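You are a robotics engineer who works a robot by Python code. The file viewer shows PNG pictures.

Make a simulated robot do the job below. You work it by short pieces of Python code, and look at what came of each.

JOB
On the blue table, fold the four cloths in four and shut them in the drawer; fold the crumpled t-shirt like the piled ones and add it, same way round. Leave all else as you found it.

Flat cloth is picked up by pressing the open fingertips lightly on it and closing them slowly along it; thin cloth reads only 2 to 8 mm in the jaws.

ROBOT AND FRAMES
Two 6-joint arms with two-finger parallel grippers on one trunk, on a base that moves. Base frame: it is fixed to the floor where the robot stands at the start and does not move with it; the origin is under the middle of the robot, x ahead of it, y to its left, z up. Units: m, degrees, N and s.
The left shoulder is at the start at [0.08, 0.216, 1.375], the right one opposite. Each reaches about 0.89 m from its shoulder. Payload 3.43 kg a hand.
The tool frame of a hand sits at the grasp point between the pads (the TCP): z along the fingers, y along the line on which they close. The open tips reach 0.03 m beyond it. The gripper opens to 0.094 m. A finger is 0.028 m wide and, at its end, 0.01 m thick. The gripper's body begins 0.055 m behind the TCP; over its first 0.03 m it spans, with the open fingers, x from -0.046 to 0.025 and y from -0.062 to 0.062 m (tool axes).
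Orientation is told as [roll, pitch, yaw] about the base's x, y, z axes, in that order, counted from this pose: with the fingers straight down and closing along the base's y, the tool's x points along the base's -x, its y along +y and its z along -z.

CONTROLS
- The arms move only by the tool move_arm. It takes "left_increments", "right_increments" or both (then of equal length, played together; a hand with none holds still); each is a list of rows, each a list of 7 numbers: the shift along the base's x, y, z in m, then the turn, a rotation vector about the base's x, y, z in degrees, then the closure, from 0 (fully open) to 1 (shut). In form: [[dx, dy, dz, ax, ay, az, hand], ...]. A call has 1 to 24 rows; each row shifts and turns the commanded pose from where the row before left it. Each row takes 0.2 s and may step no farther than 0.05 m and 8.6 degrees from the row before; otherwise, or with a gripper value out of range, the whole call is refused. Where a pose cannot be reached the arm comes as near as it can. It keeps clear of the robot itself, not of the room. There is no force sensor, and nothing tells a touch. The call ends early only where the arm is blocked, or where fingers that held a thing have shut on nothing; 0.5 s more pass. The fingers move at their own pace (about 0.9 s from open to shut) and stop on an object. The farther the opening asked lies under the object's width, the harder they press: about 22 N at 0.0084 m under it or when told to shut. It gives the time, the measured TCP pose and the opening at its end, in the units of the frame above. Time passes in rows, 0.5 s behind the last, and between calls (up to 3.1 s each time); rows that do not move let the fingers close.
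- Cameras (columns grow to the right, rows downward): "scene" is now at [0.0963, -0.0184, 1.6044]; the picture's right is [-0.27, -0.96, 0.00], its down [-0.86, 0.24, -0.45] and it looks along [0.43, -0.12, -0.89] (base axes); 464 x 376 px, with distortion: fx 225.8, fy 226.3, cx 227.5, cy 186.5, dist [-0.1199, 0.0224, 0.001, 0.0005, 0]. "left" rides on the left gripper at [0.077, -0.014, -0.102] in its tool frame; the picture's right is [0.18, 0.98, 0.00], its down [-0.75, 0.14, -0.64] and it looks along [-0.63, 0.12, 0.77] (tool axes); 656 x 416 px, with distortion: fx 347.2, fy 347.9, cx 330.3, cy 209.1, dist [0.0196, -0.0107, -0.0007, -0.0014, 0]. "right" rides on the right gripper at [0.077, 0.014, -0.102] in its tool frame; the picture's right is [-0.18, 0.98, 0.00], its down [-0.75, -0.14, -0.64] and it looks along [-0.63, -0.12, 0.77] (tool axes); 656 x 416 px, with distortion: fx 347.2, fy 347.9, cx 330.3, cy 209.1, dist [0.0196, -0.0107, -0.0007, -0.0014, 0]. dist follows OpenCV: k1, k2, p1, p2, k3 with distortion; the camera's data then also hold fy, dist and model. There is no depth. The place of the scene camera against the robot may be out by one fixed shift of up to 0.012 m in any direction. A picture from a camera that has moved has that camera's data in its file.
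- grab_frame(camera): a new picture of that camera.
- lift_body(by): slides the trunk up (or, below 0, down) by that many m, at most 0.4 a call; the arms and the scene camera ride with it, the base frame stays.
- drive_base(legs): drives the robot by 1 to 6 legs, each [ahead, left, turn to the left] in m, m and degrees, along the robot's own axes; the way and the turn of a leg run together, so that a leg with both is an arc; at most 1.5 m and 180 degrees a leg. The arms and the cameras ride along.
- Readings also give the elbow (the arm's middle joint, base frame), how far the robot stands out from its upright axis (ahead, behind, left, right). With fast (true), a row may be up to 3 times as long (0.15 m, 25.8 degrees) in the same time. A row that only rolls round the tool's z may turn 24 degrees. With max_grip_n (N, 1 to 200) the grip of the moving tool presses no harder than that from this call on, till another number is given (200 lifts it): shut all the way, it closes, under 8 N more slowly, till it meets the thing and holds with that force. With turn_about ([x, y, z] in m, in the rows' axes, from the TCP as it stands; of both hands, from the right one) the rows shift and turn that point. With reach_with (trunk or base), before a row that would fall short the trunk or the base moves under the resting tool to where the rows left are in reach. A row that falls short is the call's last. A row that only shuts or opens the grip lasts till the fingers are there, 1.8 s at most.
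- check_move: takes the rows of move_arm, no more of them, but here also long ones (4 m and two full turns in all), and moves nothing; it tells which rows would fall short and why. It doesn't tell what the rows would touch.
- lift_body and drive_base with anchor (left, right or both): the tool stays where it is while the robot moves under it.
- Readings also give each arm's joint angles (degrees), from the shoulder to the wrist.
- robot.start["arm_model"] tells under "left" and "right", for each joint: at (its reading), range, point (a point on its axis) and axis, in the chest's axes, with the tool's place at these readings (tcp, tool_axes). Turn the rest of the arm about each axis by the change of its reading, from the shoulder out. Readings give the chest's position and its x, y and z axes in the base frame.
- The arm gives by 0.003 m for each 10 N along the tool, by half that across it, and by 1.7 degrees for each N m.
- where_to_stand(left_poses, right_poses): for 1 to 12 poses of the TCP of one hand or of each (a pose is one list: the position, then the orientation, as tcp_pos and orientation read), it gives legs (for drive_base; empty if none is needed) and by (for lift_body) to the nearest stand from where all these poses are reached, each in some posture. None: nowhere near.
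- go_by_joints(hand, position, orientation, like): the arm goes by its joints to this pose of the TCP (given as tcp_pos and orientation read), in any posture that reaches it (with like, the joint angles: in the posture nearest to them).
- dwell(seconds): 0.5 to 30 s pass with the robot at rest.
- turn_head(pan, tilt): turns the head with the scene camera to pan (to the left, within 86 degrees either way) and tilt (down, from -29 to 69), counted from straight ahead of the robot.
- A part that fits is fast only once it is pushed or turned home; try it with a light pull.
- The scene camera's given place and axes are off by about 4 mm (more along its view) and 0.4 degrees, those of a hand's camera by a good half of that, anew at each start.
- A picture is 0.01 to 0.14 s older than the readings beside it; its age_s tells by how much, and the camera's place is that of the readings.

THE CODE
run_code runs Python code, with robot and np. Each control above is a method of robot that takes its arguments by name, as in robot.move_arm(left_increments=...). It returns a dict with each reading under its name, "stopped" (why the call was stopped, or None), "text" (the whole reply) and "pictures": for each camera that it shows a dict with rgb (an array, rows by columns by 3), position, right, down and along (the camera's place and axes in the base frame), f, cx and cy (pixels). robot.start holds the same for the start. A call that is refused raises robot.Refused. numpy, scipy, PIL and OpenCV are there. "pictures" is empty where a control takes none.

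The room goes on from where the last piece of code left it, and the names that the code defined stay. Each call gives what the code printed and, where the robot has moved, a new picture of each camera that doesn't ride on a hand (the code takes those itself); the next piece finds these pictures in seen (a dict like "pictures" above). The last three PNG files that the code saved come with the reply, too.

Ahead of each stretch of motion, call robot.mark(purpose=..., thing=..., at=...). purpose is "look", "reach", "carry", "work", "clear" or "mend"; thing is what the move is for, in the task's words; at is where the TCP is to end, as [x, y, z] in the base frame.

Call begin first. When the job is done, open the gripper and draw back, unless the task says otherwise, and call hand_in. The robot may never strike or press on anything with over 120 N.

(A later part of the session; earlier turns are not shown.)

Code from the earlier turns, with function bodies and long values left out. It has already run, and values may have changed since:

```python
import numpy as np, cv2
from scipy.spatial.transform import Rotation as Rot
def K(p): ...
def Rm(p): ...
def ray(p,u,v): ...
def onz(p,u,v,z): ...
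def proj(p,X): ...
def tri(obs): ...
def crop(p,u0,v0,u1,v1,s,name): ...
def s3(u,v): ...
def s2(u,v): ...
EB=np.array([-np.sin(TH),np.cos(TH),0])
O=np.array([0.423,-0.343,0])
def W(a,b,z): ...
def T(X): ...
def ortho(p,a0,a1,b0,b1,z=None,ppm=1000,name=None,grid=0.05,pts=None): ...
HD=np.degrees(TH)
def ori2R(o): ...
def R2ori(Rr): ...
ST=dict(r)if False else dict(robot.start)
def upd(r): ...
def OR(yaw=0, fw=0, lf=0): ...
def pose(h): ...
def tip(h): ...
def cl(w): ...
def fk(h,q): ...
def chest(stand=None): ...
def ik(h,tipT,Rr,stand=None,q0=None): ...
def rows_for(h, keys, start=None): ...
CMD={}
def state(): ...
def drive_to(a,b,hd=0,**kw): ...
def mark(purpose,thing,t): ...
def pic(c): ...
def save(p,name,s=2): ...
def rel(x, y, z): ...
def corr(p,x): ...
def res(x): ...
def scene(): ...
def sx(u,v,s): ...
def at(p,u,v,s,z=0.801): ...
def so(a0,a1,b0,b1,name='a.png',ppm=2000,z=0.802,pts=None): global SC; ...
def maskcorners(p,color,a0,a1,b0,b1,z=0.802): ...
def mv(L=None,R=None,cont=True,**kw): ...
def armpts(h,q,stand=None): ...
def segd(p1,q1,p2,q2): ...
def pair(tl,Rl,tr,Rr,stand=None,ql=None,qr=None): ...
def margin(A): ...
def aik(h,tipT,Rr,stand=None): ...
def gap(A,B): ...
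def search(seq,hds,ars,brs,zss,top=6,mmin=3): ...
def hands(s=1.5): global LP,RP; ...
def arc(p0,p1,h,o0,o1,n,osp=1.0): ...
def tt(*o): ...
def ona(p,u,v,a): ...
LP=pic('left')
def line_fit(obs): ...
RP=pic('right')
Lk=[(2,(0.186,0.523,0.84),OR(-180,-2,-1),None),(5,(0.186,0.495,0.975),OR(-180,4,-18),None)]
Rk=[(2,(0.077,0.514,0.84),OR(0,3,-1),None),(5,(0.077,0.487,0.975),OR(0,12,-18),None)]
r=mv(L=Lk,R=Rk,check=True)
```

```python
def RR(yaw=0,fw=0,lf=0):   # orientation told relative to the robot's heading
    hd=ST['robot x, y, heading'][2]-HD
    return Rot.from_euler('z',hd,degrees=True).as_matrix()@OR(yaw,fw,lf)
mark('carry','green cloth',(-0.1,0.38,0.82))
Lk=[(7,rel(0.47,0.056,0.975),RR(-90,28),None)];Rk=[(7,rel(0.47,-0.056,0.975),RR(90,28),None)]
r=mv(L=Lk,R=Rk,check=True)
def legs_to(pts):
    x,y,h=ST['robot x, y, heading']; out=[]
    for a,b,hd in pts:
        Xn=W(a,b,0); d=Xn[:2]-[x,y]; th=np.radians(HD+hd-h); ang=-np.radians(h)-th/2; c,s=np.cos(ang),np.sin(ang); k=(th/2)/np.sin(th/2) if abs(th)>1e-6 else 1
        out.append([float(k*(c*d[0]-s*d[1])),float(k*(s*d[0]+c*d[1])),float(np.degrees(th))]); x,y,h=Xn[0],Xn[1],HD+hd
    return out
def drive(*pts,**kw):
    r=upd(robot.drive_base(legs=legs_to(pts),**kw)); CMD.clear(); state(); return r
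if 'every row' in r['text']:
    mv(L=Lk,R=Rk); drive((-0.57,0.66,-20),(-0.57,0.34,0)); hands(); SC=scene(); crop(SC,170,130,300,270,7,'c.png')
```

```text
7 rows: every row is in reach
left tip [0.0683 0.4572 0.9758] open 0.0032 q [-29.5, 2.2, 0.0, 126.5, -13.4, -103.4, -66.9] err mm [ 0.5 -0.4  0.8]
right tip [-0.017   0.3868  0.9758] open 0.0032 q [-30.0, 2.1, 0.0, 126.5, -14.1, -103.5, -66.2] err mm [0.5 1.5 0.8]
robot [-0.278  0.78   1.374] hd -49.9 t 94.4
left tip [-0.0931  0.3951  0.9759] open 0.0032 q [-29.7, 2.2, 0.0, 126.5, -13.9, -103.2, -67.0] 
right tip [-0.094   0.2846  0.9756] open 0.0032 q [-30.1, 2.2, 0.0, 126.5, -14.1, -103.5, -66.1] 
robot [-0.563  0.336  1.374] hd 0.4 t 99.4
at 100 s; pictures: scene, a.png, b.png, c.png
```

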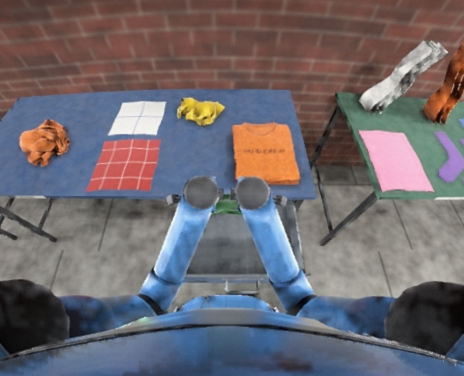

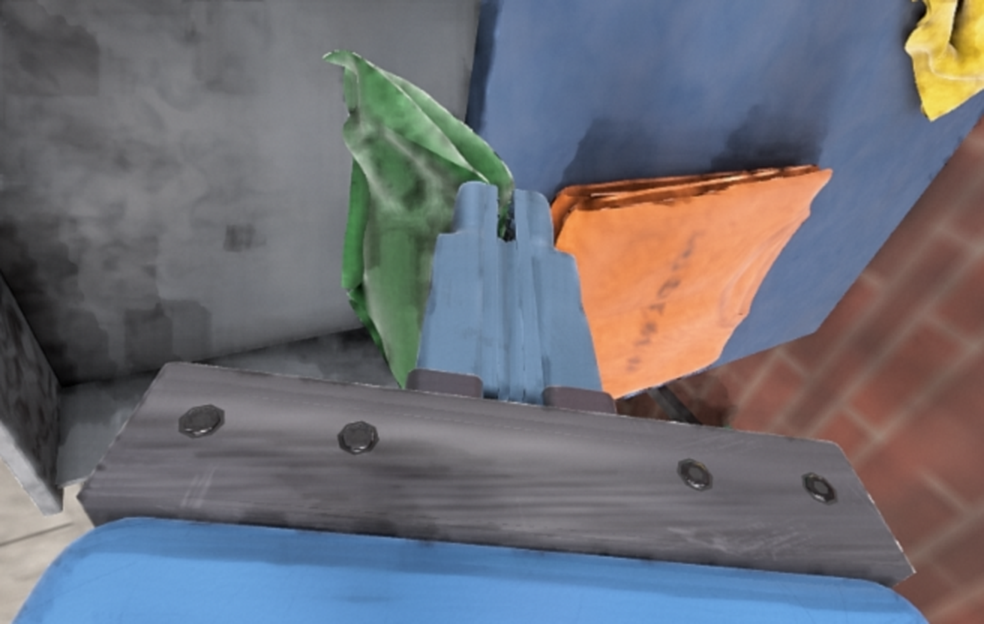

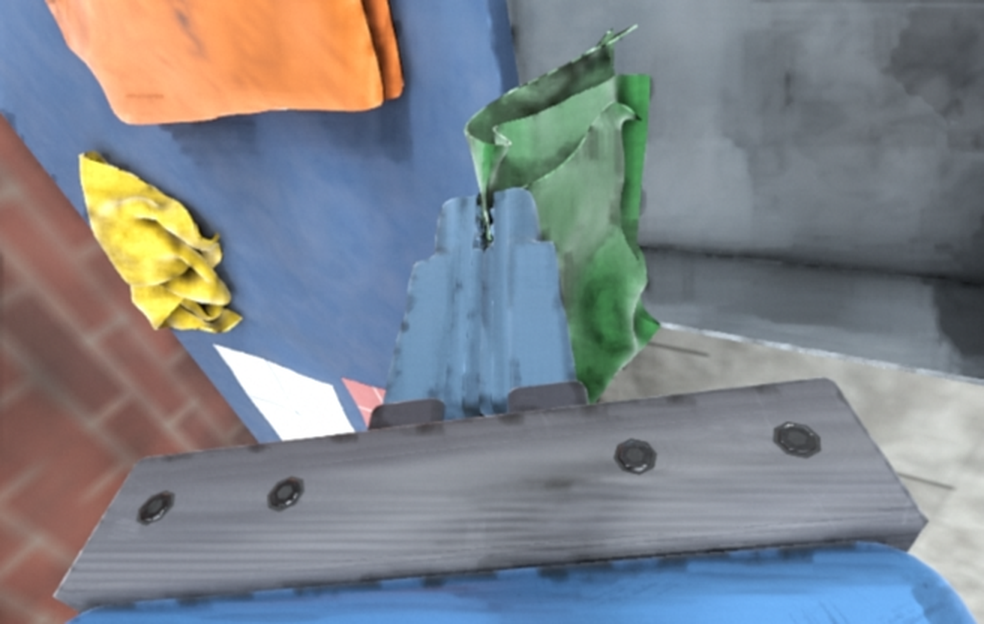

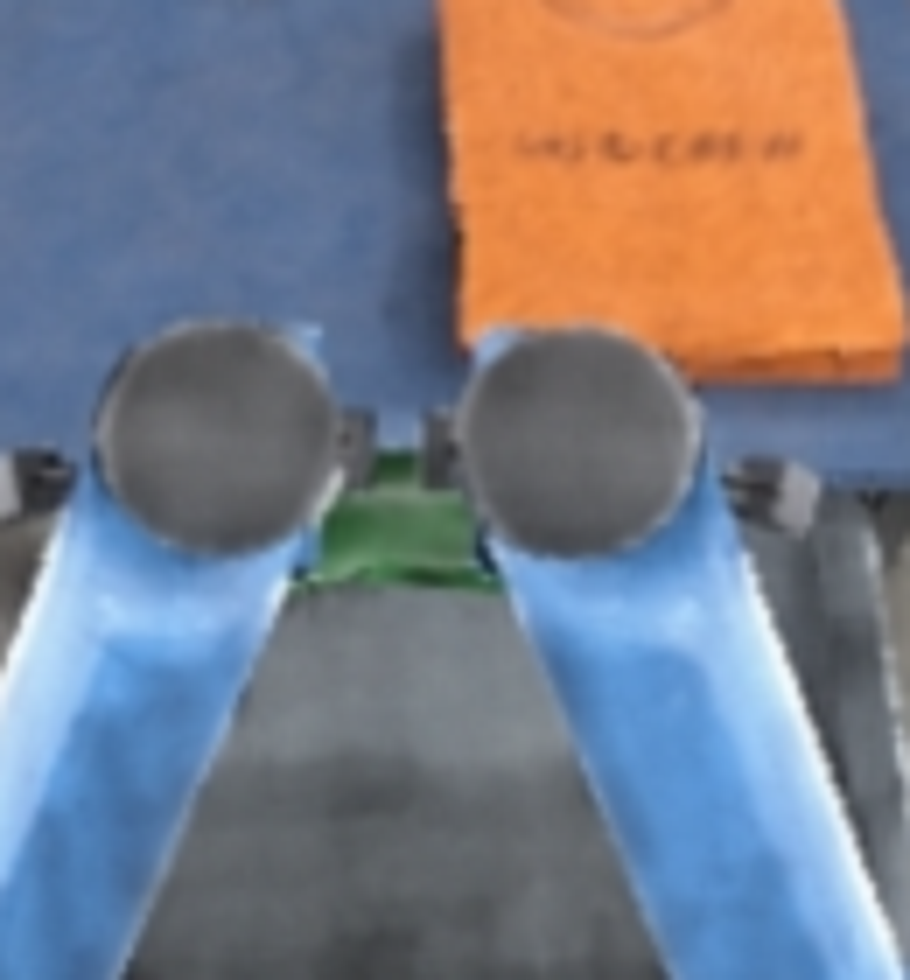

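```python
def onb(p,u,v,b):
    d=ray(p,u,v);o=p['position'];t=(b-(o-O)@EB)/(d@EB);return np.round(T(o+t*d),4)
for b in(0.055,0.06): print('R wall base',onb(LP,*sx(62,385,1.5),b),onb(LP,*sx(350,330,1.5),b),'top',onb(LP,*sx(70,484,1.5),b))
for b in(0.5,0.505): print('L wall base',onb(RP,*sx(660,247,1.5),b),onb(RP,*sx(980,280,1.5),b),'top',onb(RP,*sx(670,326,1.5),b),onb(RP,*sx(980,381,1.5),b))
print('cloth bottom');tt((LP,323,57,1.5),(RP,660,323,1.5))
SC=scene(); ortho(SC,-0.42,0.1,-0.05,0.65,z=0.75,ppm=1200,name='a.png')
```

```text
R wall base [-0.2971  0.055   0.6486] [-0.0385  0.055   0.651 ] top [-0.2883  0.055   0.7595]
R wall base [-0.2956  0.06    0.6538] [-0.04    0.06    0.6562] top [-0.2869  0.06    0.7634]
L wall base [-0.0632  0.5     0.6722] [-0.2936  0.5     0.6668] top [-0.0985  0.5     0.776 ] [-0.2847  0.5     0.7737]
L wall base [-0.0613  0.505   0.665 ] [-0.2957  0.505   0.6595] top [-0.0973  0.505   0.7706] [-0.2867  0.505   0.7683]
cloth bottom
[-0.1151  0.4096  0.8716] [array([0.2, 0. ]), array([0.2, 0. ])]
at 100 s; pictures: a.png
```

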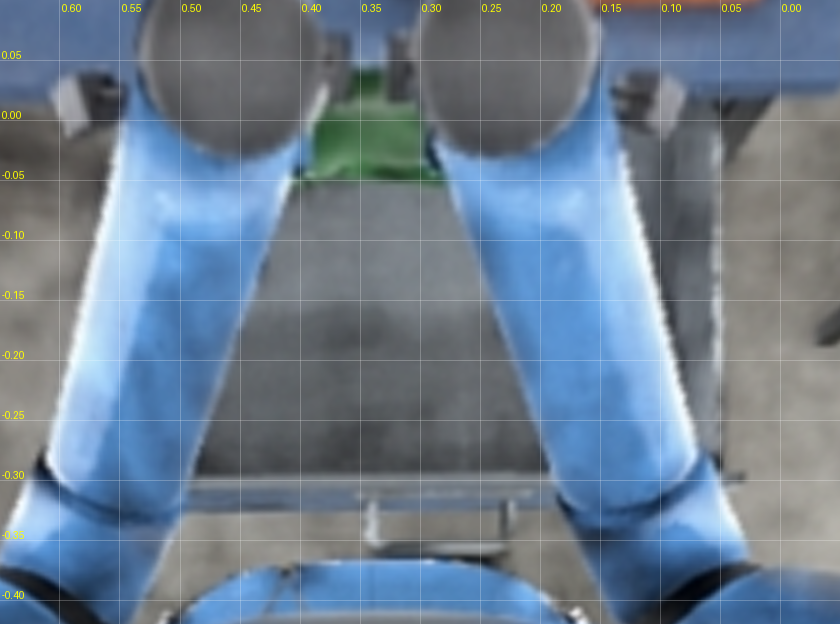

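```python
def two(keys,bc,d,yawL=-90,yawR=90):
    Lk=[(n,(a,bc+d/2,z),OR(yawL,fw),g) for n,a,z,fw,g in keys]; Rk=[(n,(a,bc-d/2,z),OR(yawR,fw),g) for n,a,z,fw,g in keys]
    return dict(L=Lk,R=Rk)
def go(**k):
    kw={x:y for x,y in k.items() if x in('fast','max_grip_n')}
    r=mv(L=k.get('L'),R=k.get('R'),check=True,**({'fast':True} if k.get('fast') else {}))
    if 'every row' in r['text']: mv(L=k.get('L'),R=k.get('R'),**kw); return True
    print('NOT MOVED'); return False
mark('carry','green cloth',(-0.16,0.415,0.67))
go(**two([(4,-0.035,0.84,30,None),(2,-0.018,0.785,32,None),(1,-0.022,0.768,31,None),(2,-0.07,0.745,28,None),(2,-0.115,0.708,25,None),(3,-0.162,0.668,22,None)],0.36,0.111))
hands()
```

```text
14 rows: every row is in reach
left tip [-0.1619  0.4168  0.6699] open 0.0032 q [-30.8, -9.6, 0.0, 83.4, -13.7, -55.1, -53.5] err mm [-0.1  1.2  1.8]
right tip [-0.1627  0.307   0.6684] open 0.0032 q [-38.1, -5.5, 0.0, 79.4, -15.9, -57.4, -45.2] err mm [-0.6  2.5  0.4]
robot [-0.564  0.338  1.374] hd 0.4 t 104.5
at 105 s; pictures: scene, a.png, b.png
```

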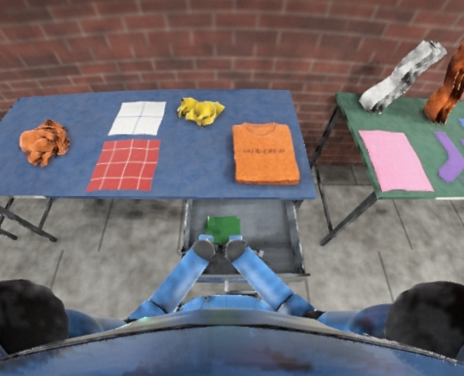

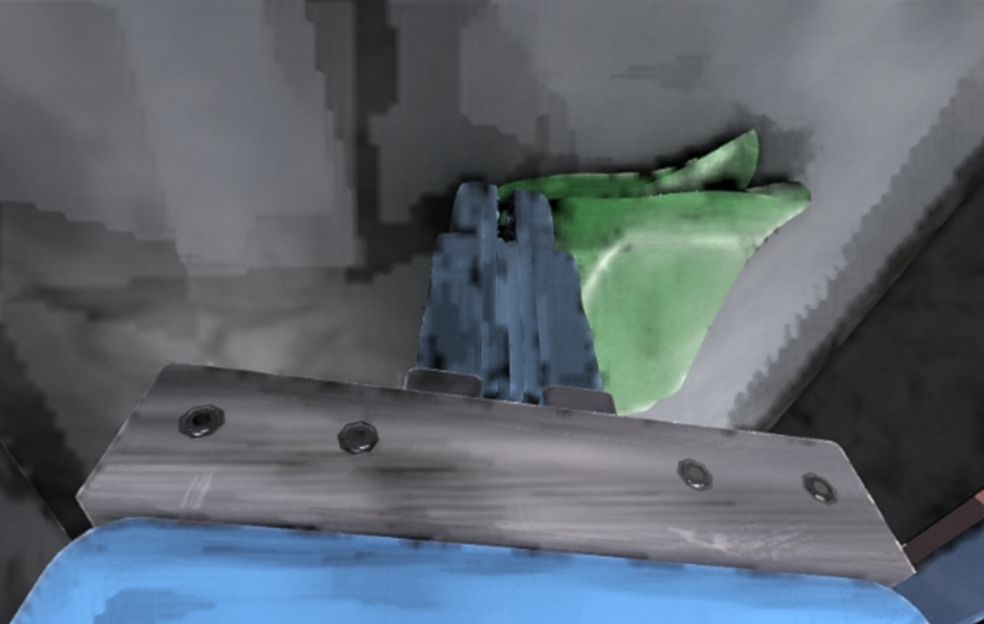

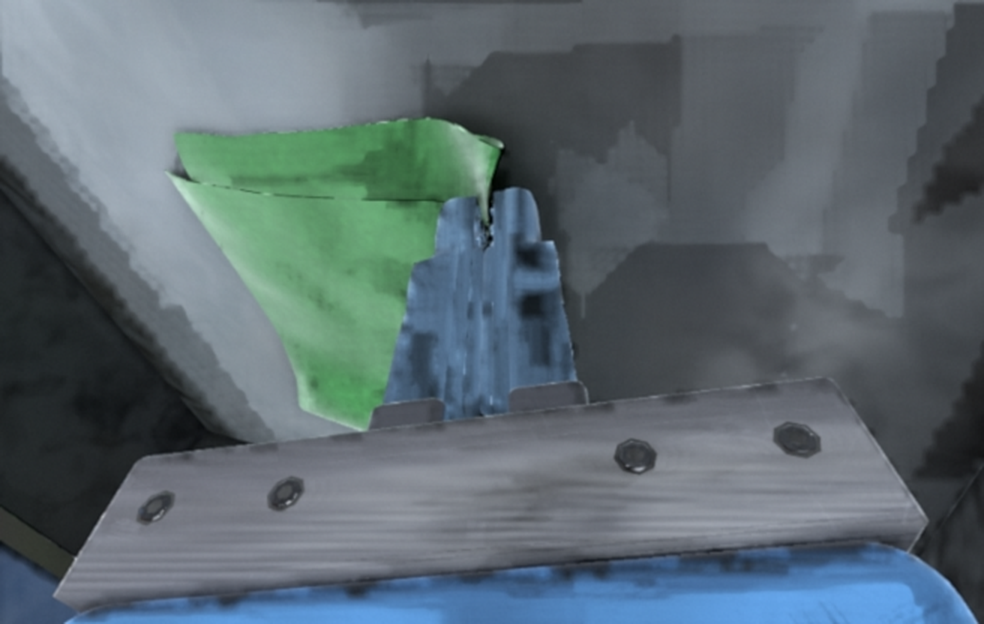

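```python
mark('clear','green cloth',(-0.16,0.46,0.87))
k=two([(3,-0.164,0.667,20,cl(0.018)),(1,-0.168,0.667,18,None),(2,-0.195,0.676,6,None),(2,-0.19,0.74,4,None)],0.36,0.111)
k['L']+=[(3,(-0.17,0.47,0.87),OR(-90,8),None)];k['R']+=[(3,(-0.17,0.25,0.87),OR(90,8),None)]
go(**k); hands(); so(-0.3,0.05,0.15,0.55,'c.png',z=0.655)
```

```text
11 rows: every row is in reach
left tip [-0.1704  0.4714  0.8699] open 0.0182 q [-16.3, -7.8, 0.0, 121.2, -1.8, -105.8, -74.8] err mm [-0.2  1.6 -0.1]
right tip [-0.171   0.2522  0.8704] open 0.0175 q [-24.6, -5.6, 0.0, 119.2, -3.5, -106.4, -66.3] err mm [-1.   2.2  0.4]
robot [-0.563  0.338  1.374] hd 0.4 t 107.2
at 107 s; pictures: scene, a.png, b.png, c.png
```

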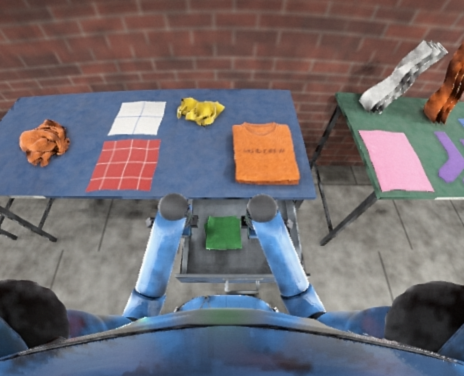

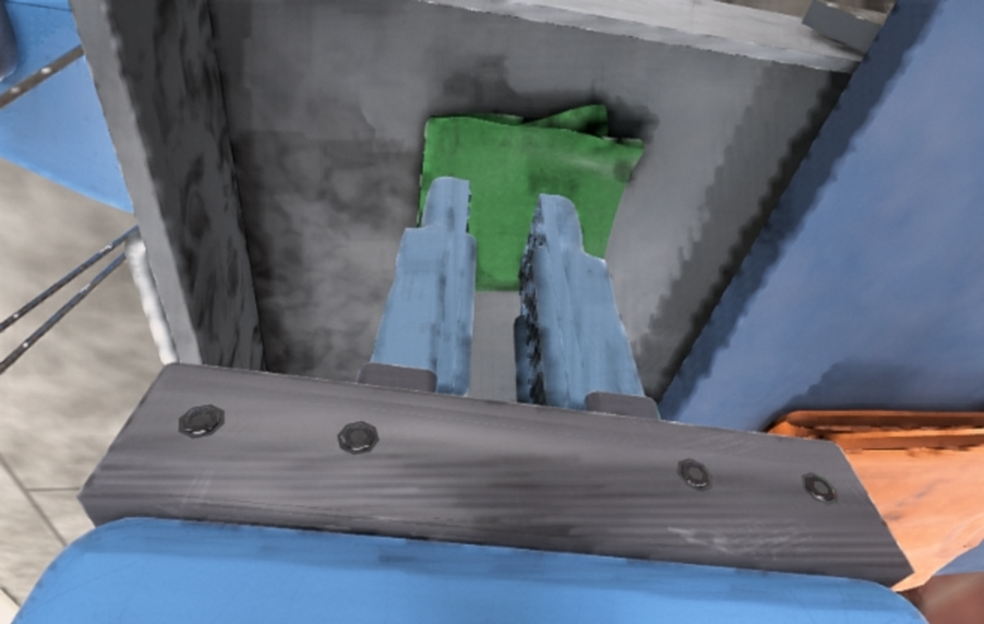

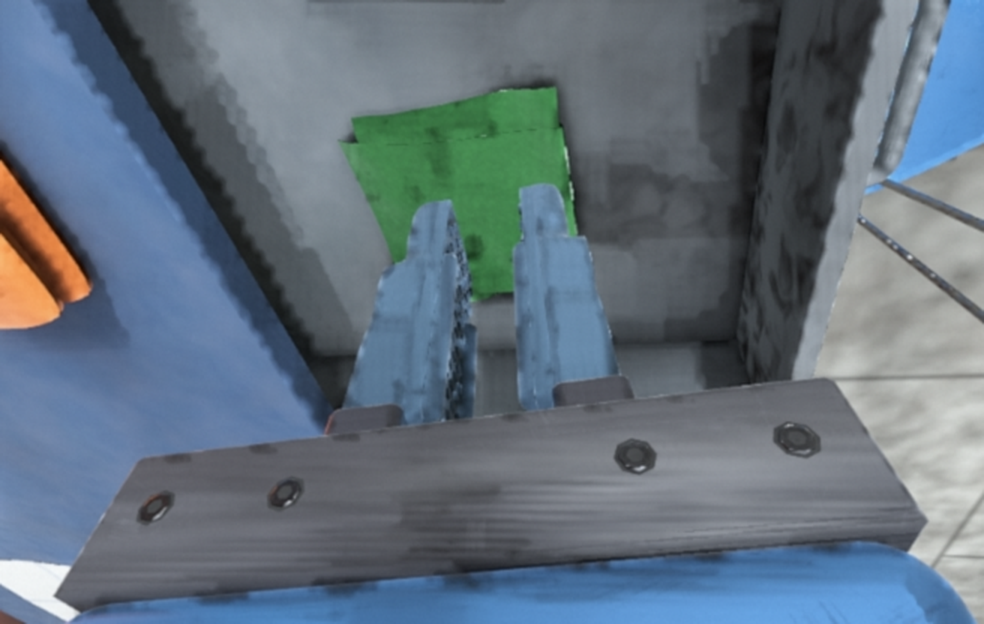

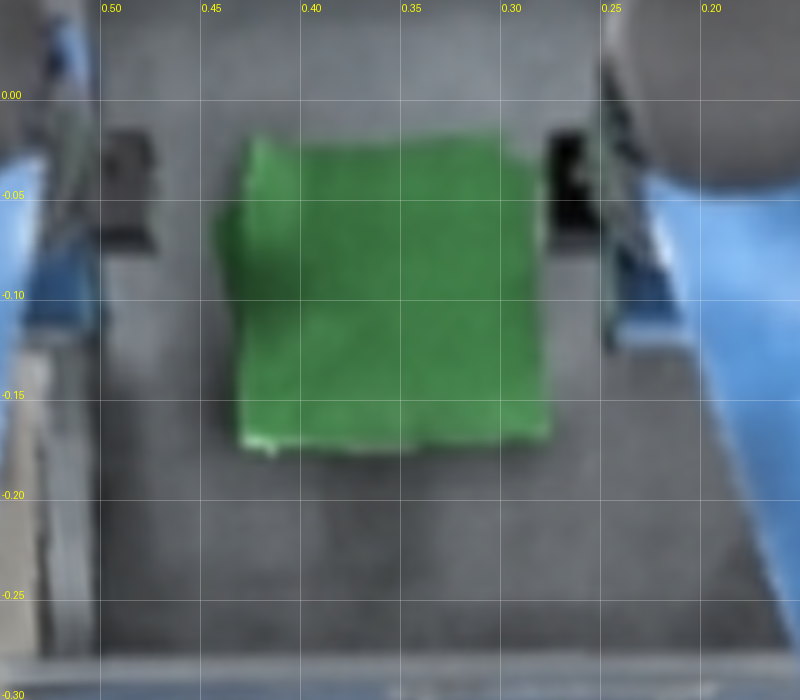

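```python
def margin(A):
    if A is None: return -99
    q=A['q']; return min(107-q[0],q[0]+56,q[1]+66,147-q[2],q[2]-20,115+q[4],172-abs(q[5]))
def bseq(aF,aN,b0,b1,tilt):
    out=[]
    for s,h in [(0,0),(.15,.05),(.5,.075),(.85,.05),(1,.018),(1.17,.03)]:
        b=b0+(b1-b0)*s; t=-tilt*min(s,1)
        out.append((s,((aF,b,0.8+h),OR(-180,0,t),(aN,b,0.8+h),OR(0,0,t))))
    return out
res_=[]
for tilt in (20,35):
  sq=bseq(0.297,0.04,0.70,0.935,tilt)
  for trav in (0,0.06,0.12,0.18):
    best=[]
    for hd in (0,-15,-30,-45,-60):
      for ar in (-0.17,-0.22,-0.27):
        for br in np.arange(0.75,1.3,0.03):
          for zs in (1.3,1.3745):
            mg=99;gp=9
            for s,(tl,Rl,tr,Rr) in sq:
                st=(ar,br+(trav if s>0.6 else trav/2 if s>0.3 else 0),zs,hd)
                A=aik('left',tl,Rl,st);B=aik('right',tr,Rr,st); mg=min(mg,margin(A),margin(B))
                if mg<0: break
                gp=min(gp,gap(A,B))
            if mg>=0 and gp>0.095: best.append((round(float(mg)),round(float(gp),3),hd,ar,round(float(br),2),zs))
    print(tilt,trav,sorted(best,reverse=True)[:4])
```

```text
20 0 []
20 0.06 [(0, 0.188, -60, -0.17, 1.2, 1.3745)]
20 0.12 [(5, 0.197, -60, -0.17, 1.17, 1.3745), (4, 0.205, -60, -0.17, 1.2, 1.3745), (4, 0.19, -45, -0.17, 1.11, 1.3745), (4, 0.181, -60, -0.22, 1.17, 1.3745)]
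20 0.18 [(10, 0.211, -60, -0.17, 1.17, 1.3745), (9, 0.196, -60, -0.22, 1.17, 1.3745), (8, 0.205, -60, -0.17, 1.14, 1.3745), (8, 0.189, -60, -0.22, 1.14, 1.3745)]
35 0 []
35 0.06 []
35 0.12 [(2, 0.204, -60, -0.17, 1.23, 1.3), (1, 0.187, -60, -0.17, 1.2, 1.3745), (1, 0.181, -60, -0.22, 1.2, 1.3), (0, 0.197, -60, -0.17, 1.2, 1.3)]
35 0.18 [(6, 0.196, -60, -0.17, 1.17, 1.3745), (6, 0.189, -45, -0.17, 1.11, 1.3745), (5, 0.18, -60, -0.22, 1.17, 1.3745), (4, 0.204, -60, -0.17, 1.2, 1.3745)]
at 107 s; pictures: none, as the robot has not moved
```

```python
mark('reach','red cloth',(0.297,0.69,0.80))
drive((-0.55,0.78,-10),(-0.18,1.11,-45))
so(-0.03,0.68,0.6,1.05,'a.png',ppm=1600); print(maskcorners(SC,'red',-0.02,0.335,0.62,1.02))
```

```text
left tip [0.196  0.9574 0.8698] open 0.0182 q [-16.5, -7.7, 0.0, 121.2, -2.2, -105.8, -74.7] 
right tip [0.0424 0.8011 0.87  ] open 0.0175 q [-24.7, -5.5, 0.0, 119.0, -3.7, -106.3, -66.3] 
robot [-0.178  1.138  1.374] hd -44.0 t 113.4
{'nl': array([0.022, 0.96 ]), 'nr': array([0.142, 0.666]), 'fl': array([0.32 , 0.881]), 'fr': array([0.32 , 0.675]), 'area': 0.0695775}
at 113 s; pictures: scene, a.png
```

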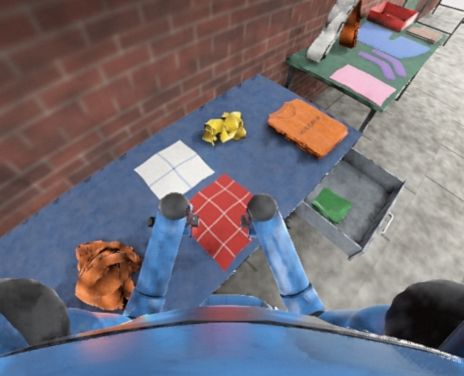

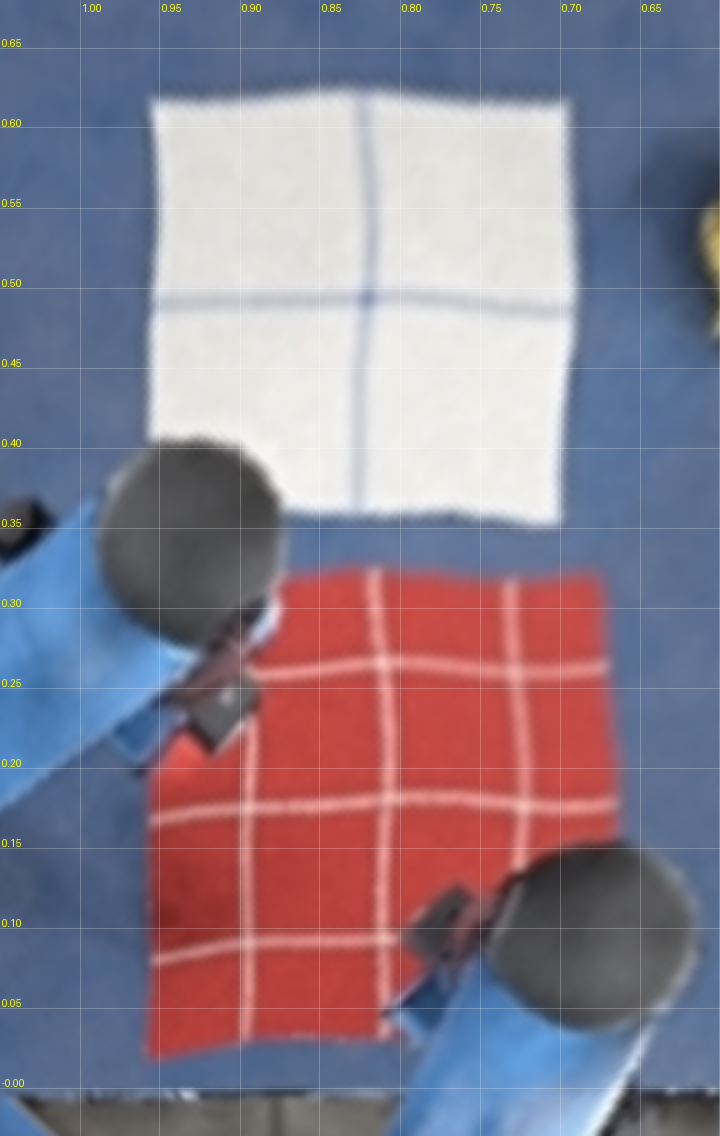

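```python
for zs in (1.3745,1.33,1.31):
    print(zs,[(round(margin(aik('left',tl,Rl,(-0.178,1.138+(0.16 if s>0.6 else 0.08 if s>0.3 else 0),zs,-44)))),round(margin(aik('right',tr,Rr,(-0.178,1.138+(0.16 if s>0.6 else 0.08 if s>0.3 else 0),zs,-44))))) for s,(tl,Rl,tr,Rr) in bseq(0.30,0.045,0.69,0.935,35)])
```

```text
1.3745 [(-99, 15), (26, 8), (27, 10), (41, 19), (38, 15), (36, 8)]
1.33 [(7, 7), (18, 0), (20, 2), (33, 12), (40, 15), (36, 8)]
1.31 [(16, 4), (15, -3), (17, -2), (30, 8), (37, 12), (32, 6)]
at 113 s; pictures: none, as the robot has not moved
```

```python
def lift(by,**kw):
    r=upd(robot.lift_body(by=by,**kw)); CMD.clear(); state(); return r
lift(-0.045)
go(L=[(4,(0.27,0.80,0.85),OR(-160,4,-3),cl(0.04)),(4,(0.30,0.69,0.825),OR(-180,3,0),None)],R=[(4,(0.04,0.73,0.84),OR(20,5,0),cl(0.04)),(4,(0.045,0.688,0.825),OR(0,1,2),None)])
hands()
```

```text
left tip [0.1954 0.9567 0.8254] open 0.0182 q [-16.5, -7.6, 0.0, 121.2, -2.2, -105.8, -74.7] 
right tip [0.0415 0.8012 0.8256] open 0.0175 q [-24.7, -5.5, 0.0, 119.1, -3.7, -106.4, -66.3] 
robot [-0.18   1.137  1.329] hd -44.0 t 114.6
8 rows: every row is in reach
left tip [0.3003 0.6908 0.8243] open 0.0399 q [-20.4, 46.6, 0.0, 41.4, -2.5, -86.8, -115.4] err mm [ 0.4  0.8 -0.7]
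right tip [0.0452 0.6876 0.8244] open 0.0403 q [-5.8, 8.4, 0.0, 103.3, 2.3, -112.1, -37.5] err mm [ 0.2 -0.3 -0.6]
robot [-0.18   1.137  1.329] hd -44.0 t 117.3
at 117 s; pictures: scene, a.png, b.png
```

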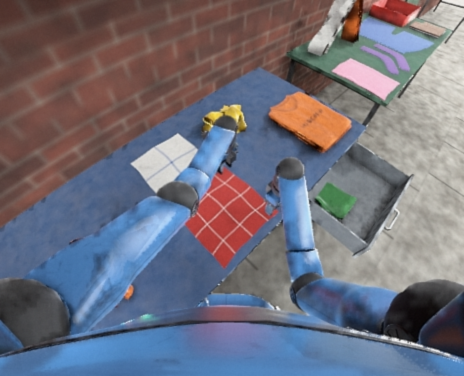

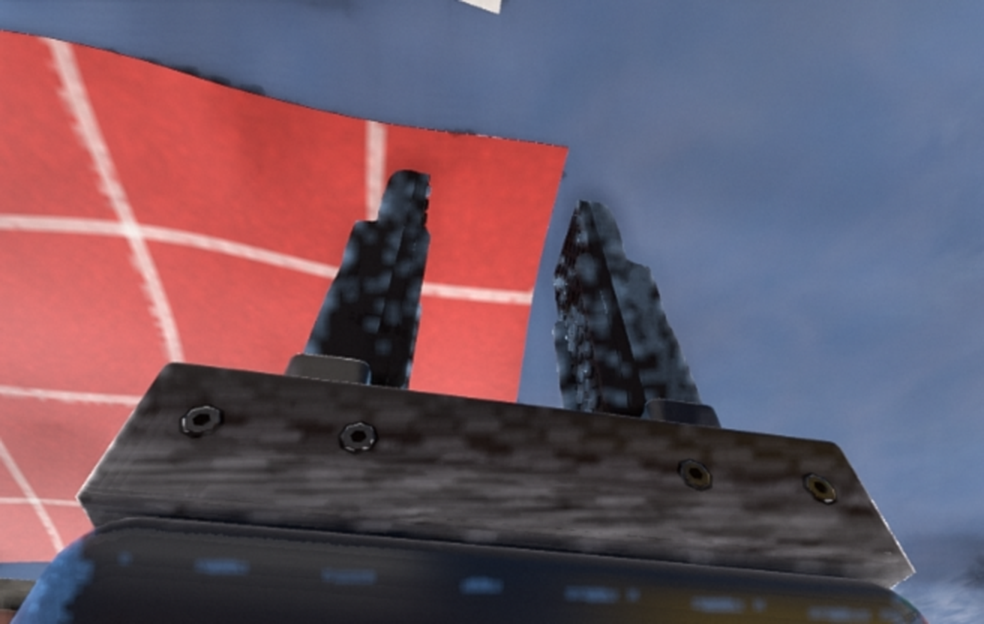

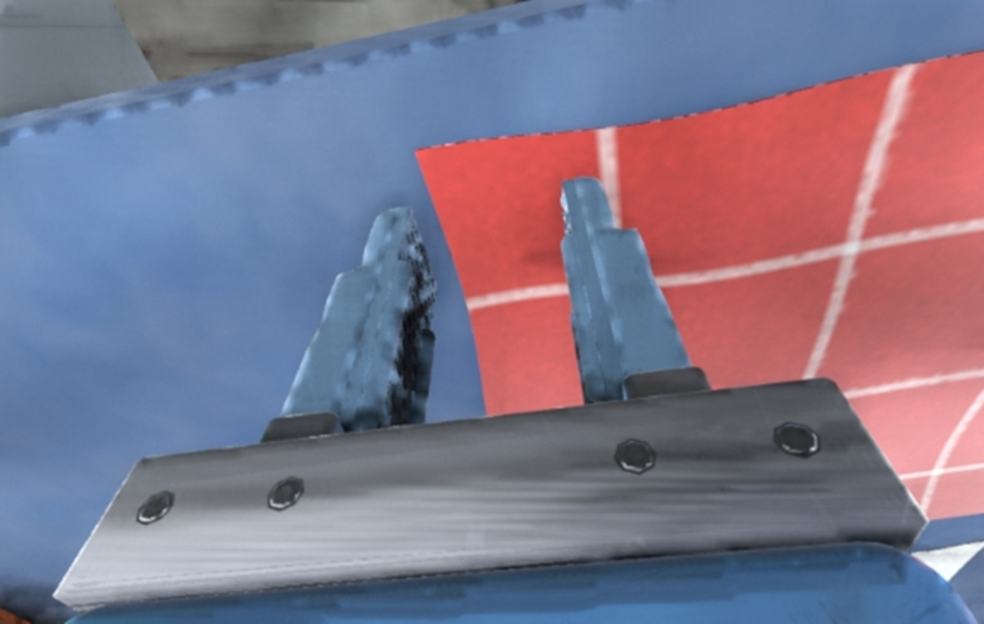

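```python
cF=at(LP,568,147,1.5);cN=at(RP,416,151,1.5);print(cF,cN)
def pinch_keys(edge,u,yaw,w=0.04,gap_=0.004,z=0.7995,tilt=2,extra=(0,0),nd=3,nc=6):
    # edge: point on the cloth's edge (a,b); u: unit vector into the cloth
    u=np.array(u,float);u/=np.linalg.norm(u); e=np.array(edge[:2],float); c0=e+u*(w/2-gap_); c1=c0+u*(w/2-0.004)
    o=OR(yaw,tilt*u[0]+extra[0],tilt*u[1]+extra[1])
    return [(nd-1,(*c0,z+0.006),o,cl(w)),(1,(*c0,z+0.001),None,None),(1,(*c0,z),None,None),(nc,(*c1,z),None,1.0),(1,(*c1,z+0.0003),None,None),(2,(*c1,z+0.002),None,None)],c1
kl,pl=pinch_keys((cF[0]-0.016,cF[1]),(0,1),-180,tilt=1.5,extra=(1,0)); kr,pr=pinch_keys((cN[0]+0.016,cN[1]),(0,1),0,tilt=1.5)
go(L=kl,R=kr); hands(1)
```

```text
[0.3194 0.672  0.801 ] [0.0285 0.6673 0.801 ]
13 rows: every row is in reach
left tip [0.3039 0.7054 0.8013] open 0.0021 q [-19.0, 47.4, 0.0, 35.6, -1.3, -84.1, -116.6] err mm [ 0.7  1.4 -0.2]
right tip [0.044  0.6992 0.8015] open 0.0021 q [-7.6, 6.7, 0.0, 101.3, 1.3, -108.8, -36.1] err mm [-0.5 -0.1  0. ]
robot [-0.18   1.137  1.329] hd -44.0 t 120.4
at 120 s; pictures: scene, a.png, b.png
```

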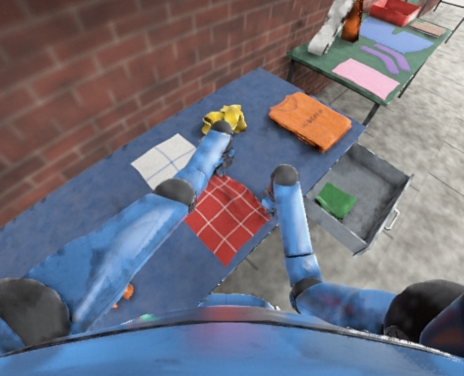

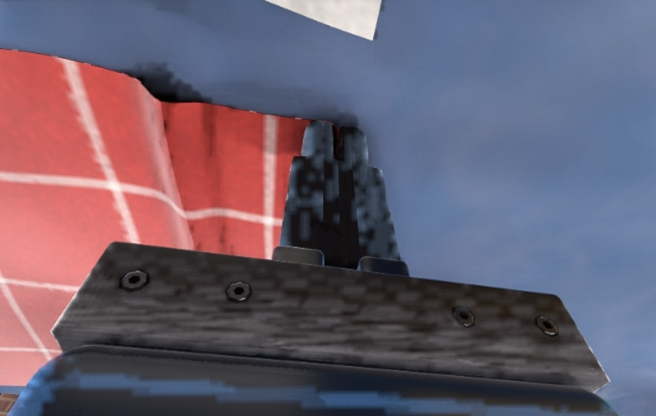

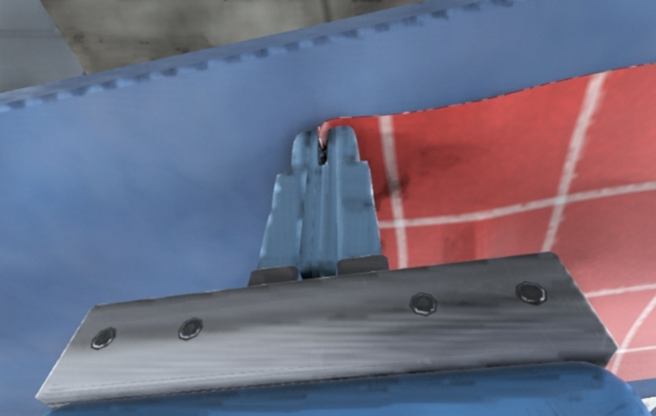

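```python
mark('work','red cloth',(0.297,0.935,0.82))
ok=go(L=[(1,(0.303,0.708,0.82),OR(-180,1,-2),None),(1,(0.303,0.72,0.842),OR(-180,1,-7),None),(2,(0.301,0.745,0.862),OR(-180,1,-15),None)],
      R=[(1,(0.044,0.703,0.82),OR(0,3,-2),None),(1,(0.043,0.715,0.842),OR(0,5,-7),None),(2,(0.041,0.74,0.862),OR(0,7,-15),None)])
if ok:
    drive((-0.18,1.287,-44)); hands(1)
```

```text
4 rows: every row is in reach
left tip [0.3011 0.7463 0.8619] open 0.0021 q [-13.9, 26.3, 0.0, 82.6, 7.0, -95.4, -120.7] err mm [-0.   1.3 -0.1]
right tip [0.0412 0.741  0.8619] open 0.0021 q [-20.2, -3.6, 0.0, 122.6, -11.0, -105.8, -28.1] err mm [-0.   0.9 -0.2]
robot [-0.18   1.137  1.33 ] hd -44.0 t 122.3
left tip [0.2997 0.9025 0.8632] open 0.0021 q [-13.9, 26.3, 0.0, 82.6, 7.0, -95.4, -120.7] 
right tip [0.0394 0.8967 0.8635] open 0.0021 q [-20.4, -3.5, 0.0, 122.5, -11.4, -106.0, -28.1] 
robot [-0.181  1.295  1.33 ] hd -43.8 t 123.7
at 124 s; pictures: scene, a.png, b.png
```

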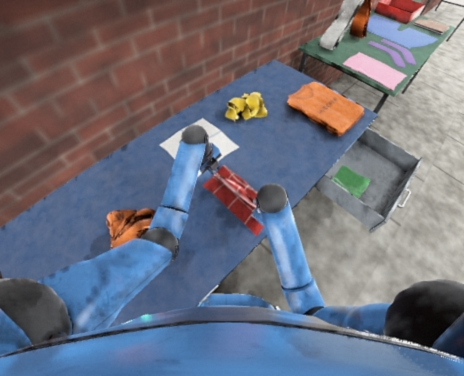

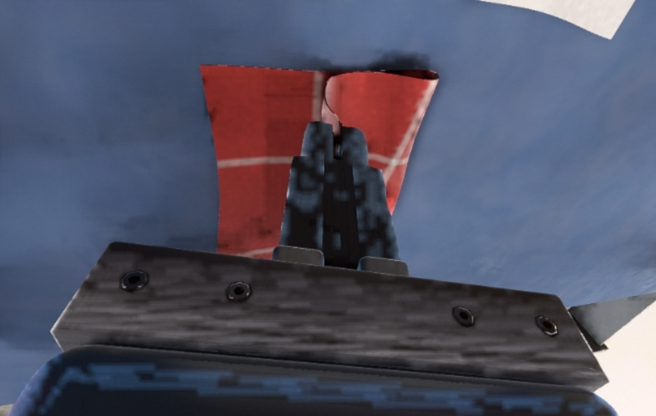

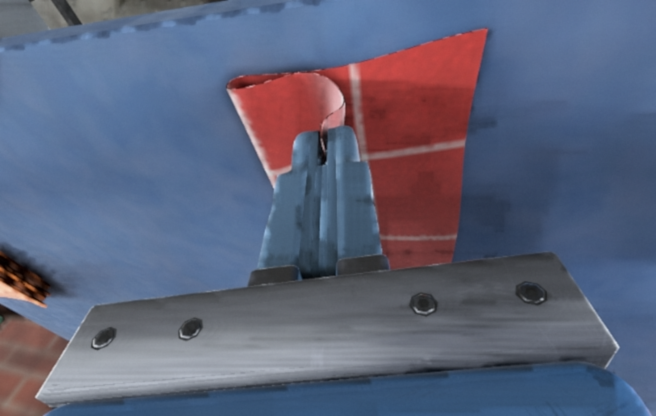

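```python
tF=at(LP,201,65,1);tN=at(RP,488,28,1);print(tF,tN,at(LP,438,77,1,0.804),at(RP,227,86,1,0.804))
def land_keys(end,v,yaw,tilt=36,z=0.816,extra=(0,0),n=2,wo=0.02):
    # end: tip's place; v: unit vector of travel; the fingers point back toward the fold
    v=np.array(v,float);e=np.array(end[:2],float);o=lambda t:OR(yaw,-t*v[0]+extra[0],-t*v[1]+extra[1])
    return [(n,(*(e-0.012*v),z+0.022),o(tilt-10),None),(2,(*e,z),o(tilt),None),(3,(*(e+0.004*v),z+0.003),None,cl(wo)),(1,(*(e+0.012*v),z+0.003),None,None),(2,(*(e+0.045*v),z+0.008),None,None)]
kl=land_keys((tF[0]-0.016,tF[1]-0.028),(0,1),-180); kr=land_keys((tN[0]+0.018,tN[1]-0.028),(0,1),0)
kl+=[(3,(0.30,0.99,0.885),OR(-165,4,-25),None)];kr+=[(3,(0.02,0.96,0.885),OR(15,10,-25),None)]
go(L=kl,R=kr); hands(1); so(-0.03,0.37,0.72,1.05,'c.png')
```

```text
[0.3108 0.9516 0.801 ] [0.0196 0.9555 0.801 ] [0.3177 0.8198 0.804 ] [0.0357 0.814  0.804 ]
13 rows: every row is in reach
left tip [0.3007 0.9875 0.8835] open 0.0199 q [-5.5, 10.1, 0.0, 108.0, 12.8, -95.9, -111.4] err mm [ 0.7 -2.5 -1.5]
right tip [0.0206 0.9571 0.8836] open 0.0203 q [-38.8, -12.0, 0.0, 131.8, -24.7, -105.2, -30.1] err mm [ 0.5 -2.9 -1.4]
robot [-0.181  1.29   1.33 ] hd -43.8 t 127.4
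at 127 s; pictures: scene, a.png, b.png, c.png
```

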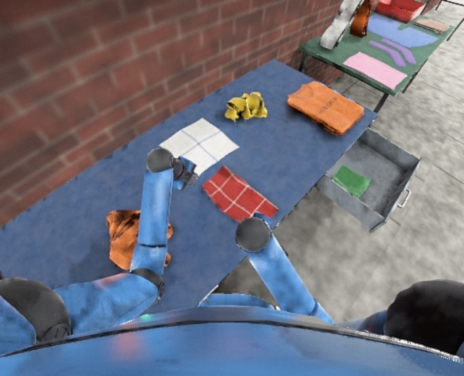

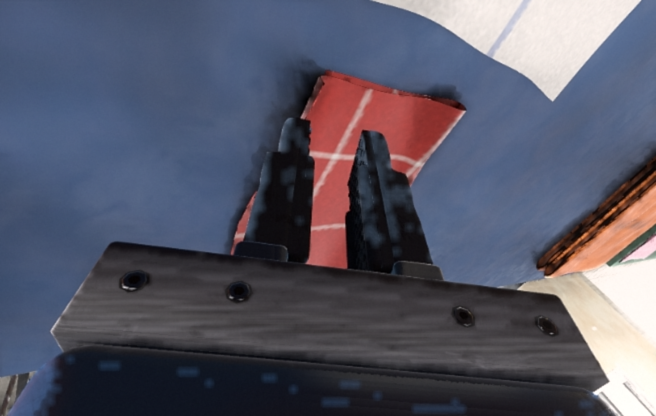

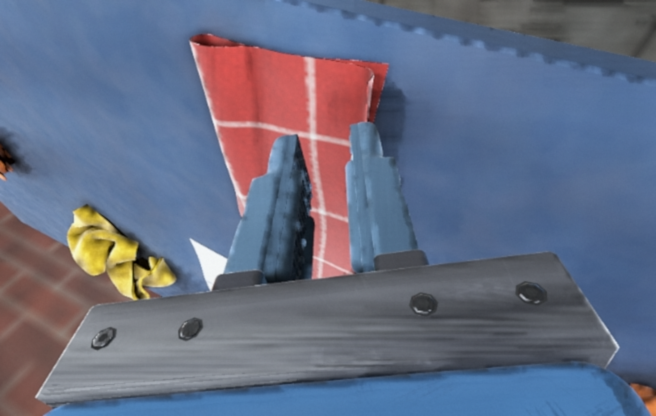

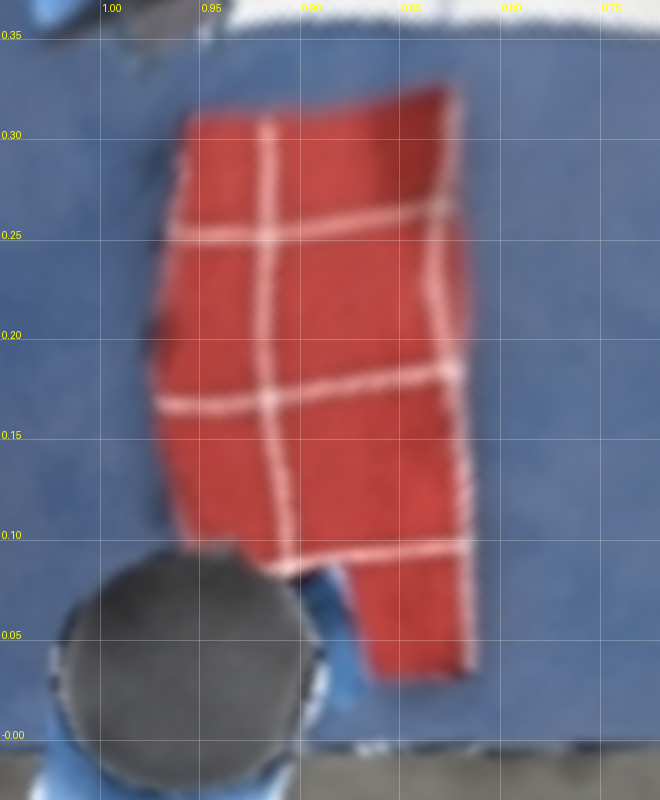

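```python
mark('reach','red cloth',(0.29,0.935,0.80))
drive((-0.345,0.885,0))
go(L=[(4,(0.17,0.96,0.875),OR(-95,8,0),cl(0.05)),(4,(0.29,0.937,0.828),OR(-90,1,0),None)],R=[(4,(0.17,0.82,0.875),OR(75,8,0),cl(0.05)),(4,(0.30,0.84,0.828),OR(90,1,0),None)])
hands()
```

```text
left tip [0.2084 1.0007 0.8837] open 0.0199 q [-5.5, 10.1, 0.0, 108.0, 12.9, -95.9, -111.5] 
right tip [0.0278 0.7846 0.8835] open 0.0203 q [-38.8, -12.0, 0.0, 131.8, -24.7, -105.2, -30.0] 
robot [-0.348  0.883  1.33 ] hd -0.2 t 130.2
8 rows: every row is in reach
left tip [0.2898 0.9386 0.8279] open 0.05 q [-16.4, 39.0, 0.0, 56.1, -0.4, -94.0, -73.7] err mm [-0.3  1.6 -0.1]
right tip [0.3013 0.8411 0.8278] open 0.05 q [-16.8, 42.4, 0.0, 49.9, -0.2, -91.3, -73.2] err mm [ 1.2  1.1 -0.2]
robot [-0.348  0.886  1.33 ] hd -0.2 t 133.1
at 133 s; pictures: scene, a.png, b.png
```

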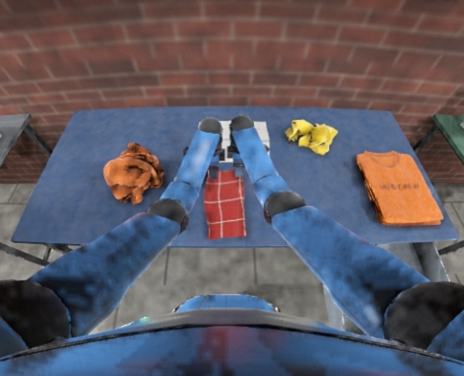

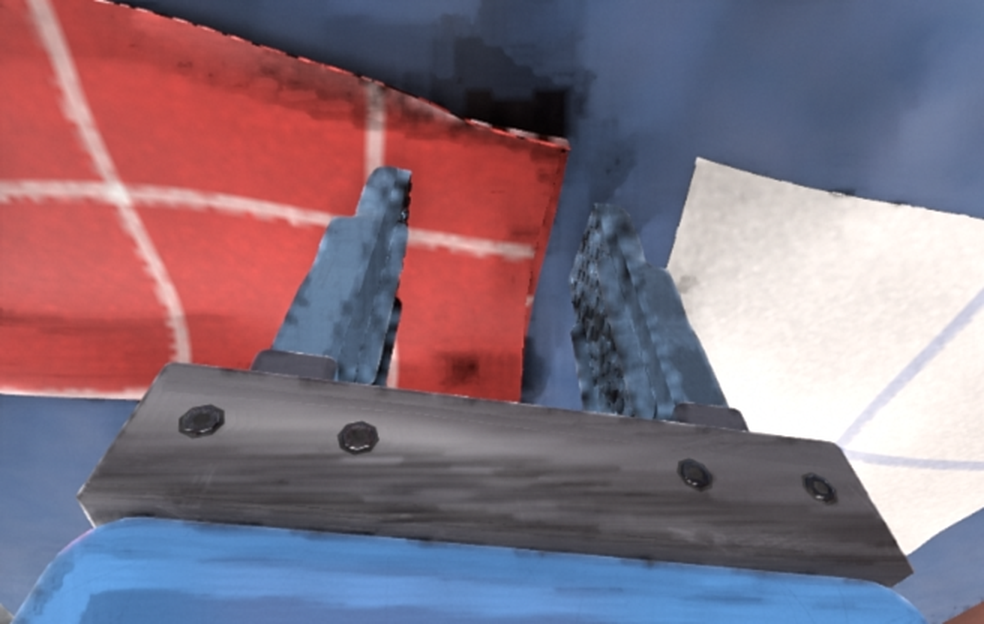

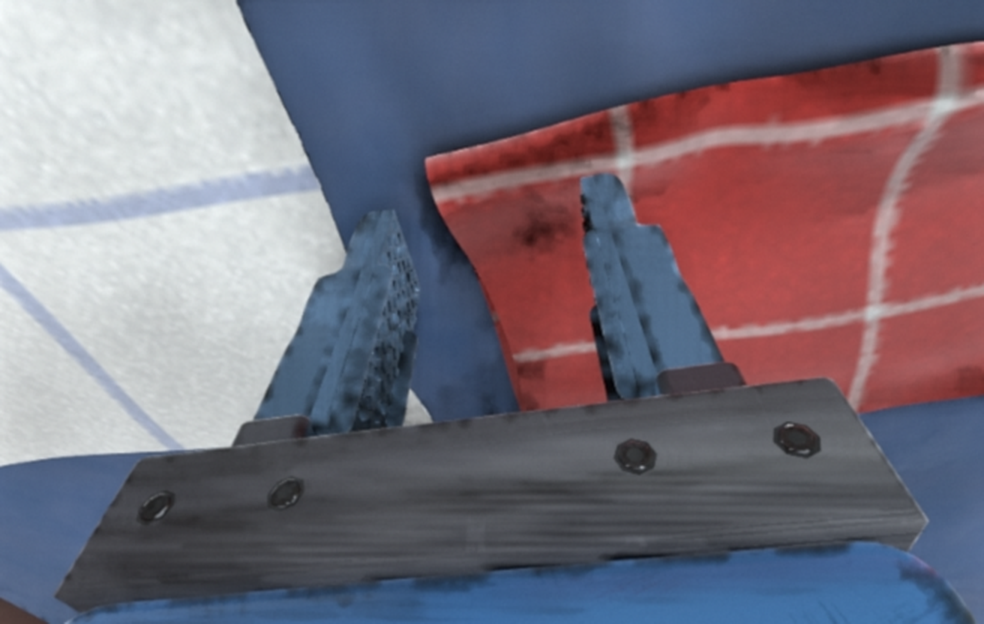

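```python
cL=at(LP,570,150,1.5);cR=at(RP,425,158,1.5,0.805);print(cL,cR,at(LP,530,300,1.5),at(RP,470,262,1.5,0.803))
kl,pl=pinch_keys((cL[0],cL[1]-0.019),(-1,0),-90,w=0.052,tilt=3,z=0.7992,nc=8); kr,pr=pinch_keys((cR[0]+0.001,cR[1]+0.017),(-1,0),90,w=0.052,tilt=3,z=0.7992,nc=8)
print(pl,pr)
if go(L=kl,R=kr):
    mark('work','red cloth',(0.06,0.935,0.82))
    go(L=[(2,(pl[0]-0.008,pl[1],0.83),OR(-90,3),None)],R=[(2,(pr[0]-0.008,pr[1],0.83),OR(90,3),None)]); hands()
```

```text
[0.3108 0.9549 0.801 ] [0.3216 0.827  0.805 ] [0.3117 0.894  0.801 ] [0.3168 0.869  0.803 ]
[0.2668 0.9359] [0.2786 0.844 ]
15 rows: every row is in reach
left tip [0.266  0.9367 0.8016] open 0.0032 q [-16.7, 37.9, 0.0, 53.4, 1.0, -94.0, -73.1] err mm [-0.9  0.9  0.4]
right tip [0.2795 0.8451 0.8011] open 0.0109 q [-17.5, 42.4, 0.0, 45.1, 0.6, -90.4, -72.6] err mm [ 0.9  1.2 -0.1]
robot [-0.349  0.886  1.329] hd -0.3 t 136.3
2 rows: every row is in reach
left tip [0.2572 0.9379 0.8306] open 0.0028 q [-17.7, 31.3, 0.0, 70.0, -1.1, -98.5, -72.4] err mm [-1.6  1.9  0.6]
right tip [0.2709 0.8451 0.8305] open 0.0109 q [-18.5, 34.6, 0.0, 64.4, -1.1, -96.2, -71.6] err mm [0.3 1.2 0.5]
robot [-0.349  0.886  1.33 ] hd -0.3 t 137.3
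at 138 s; pictures: scene, a.png, b.png
```

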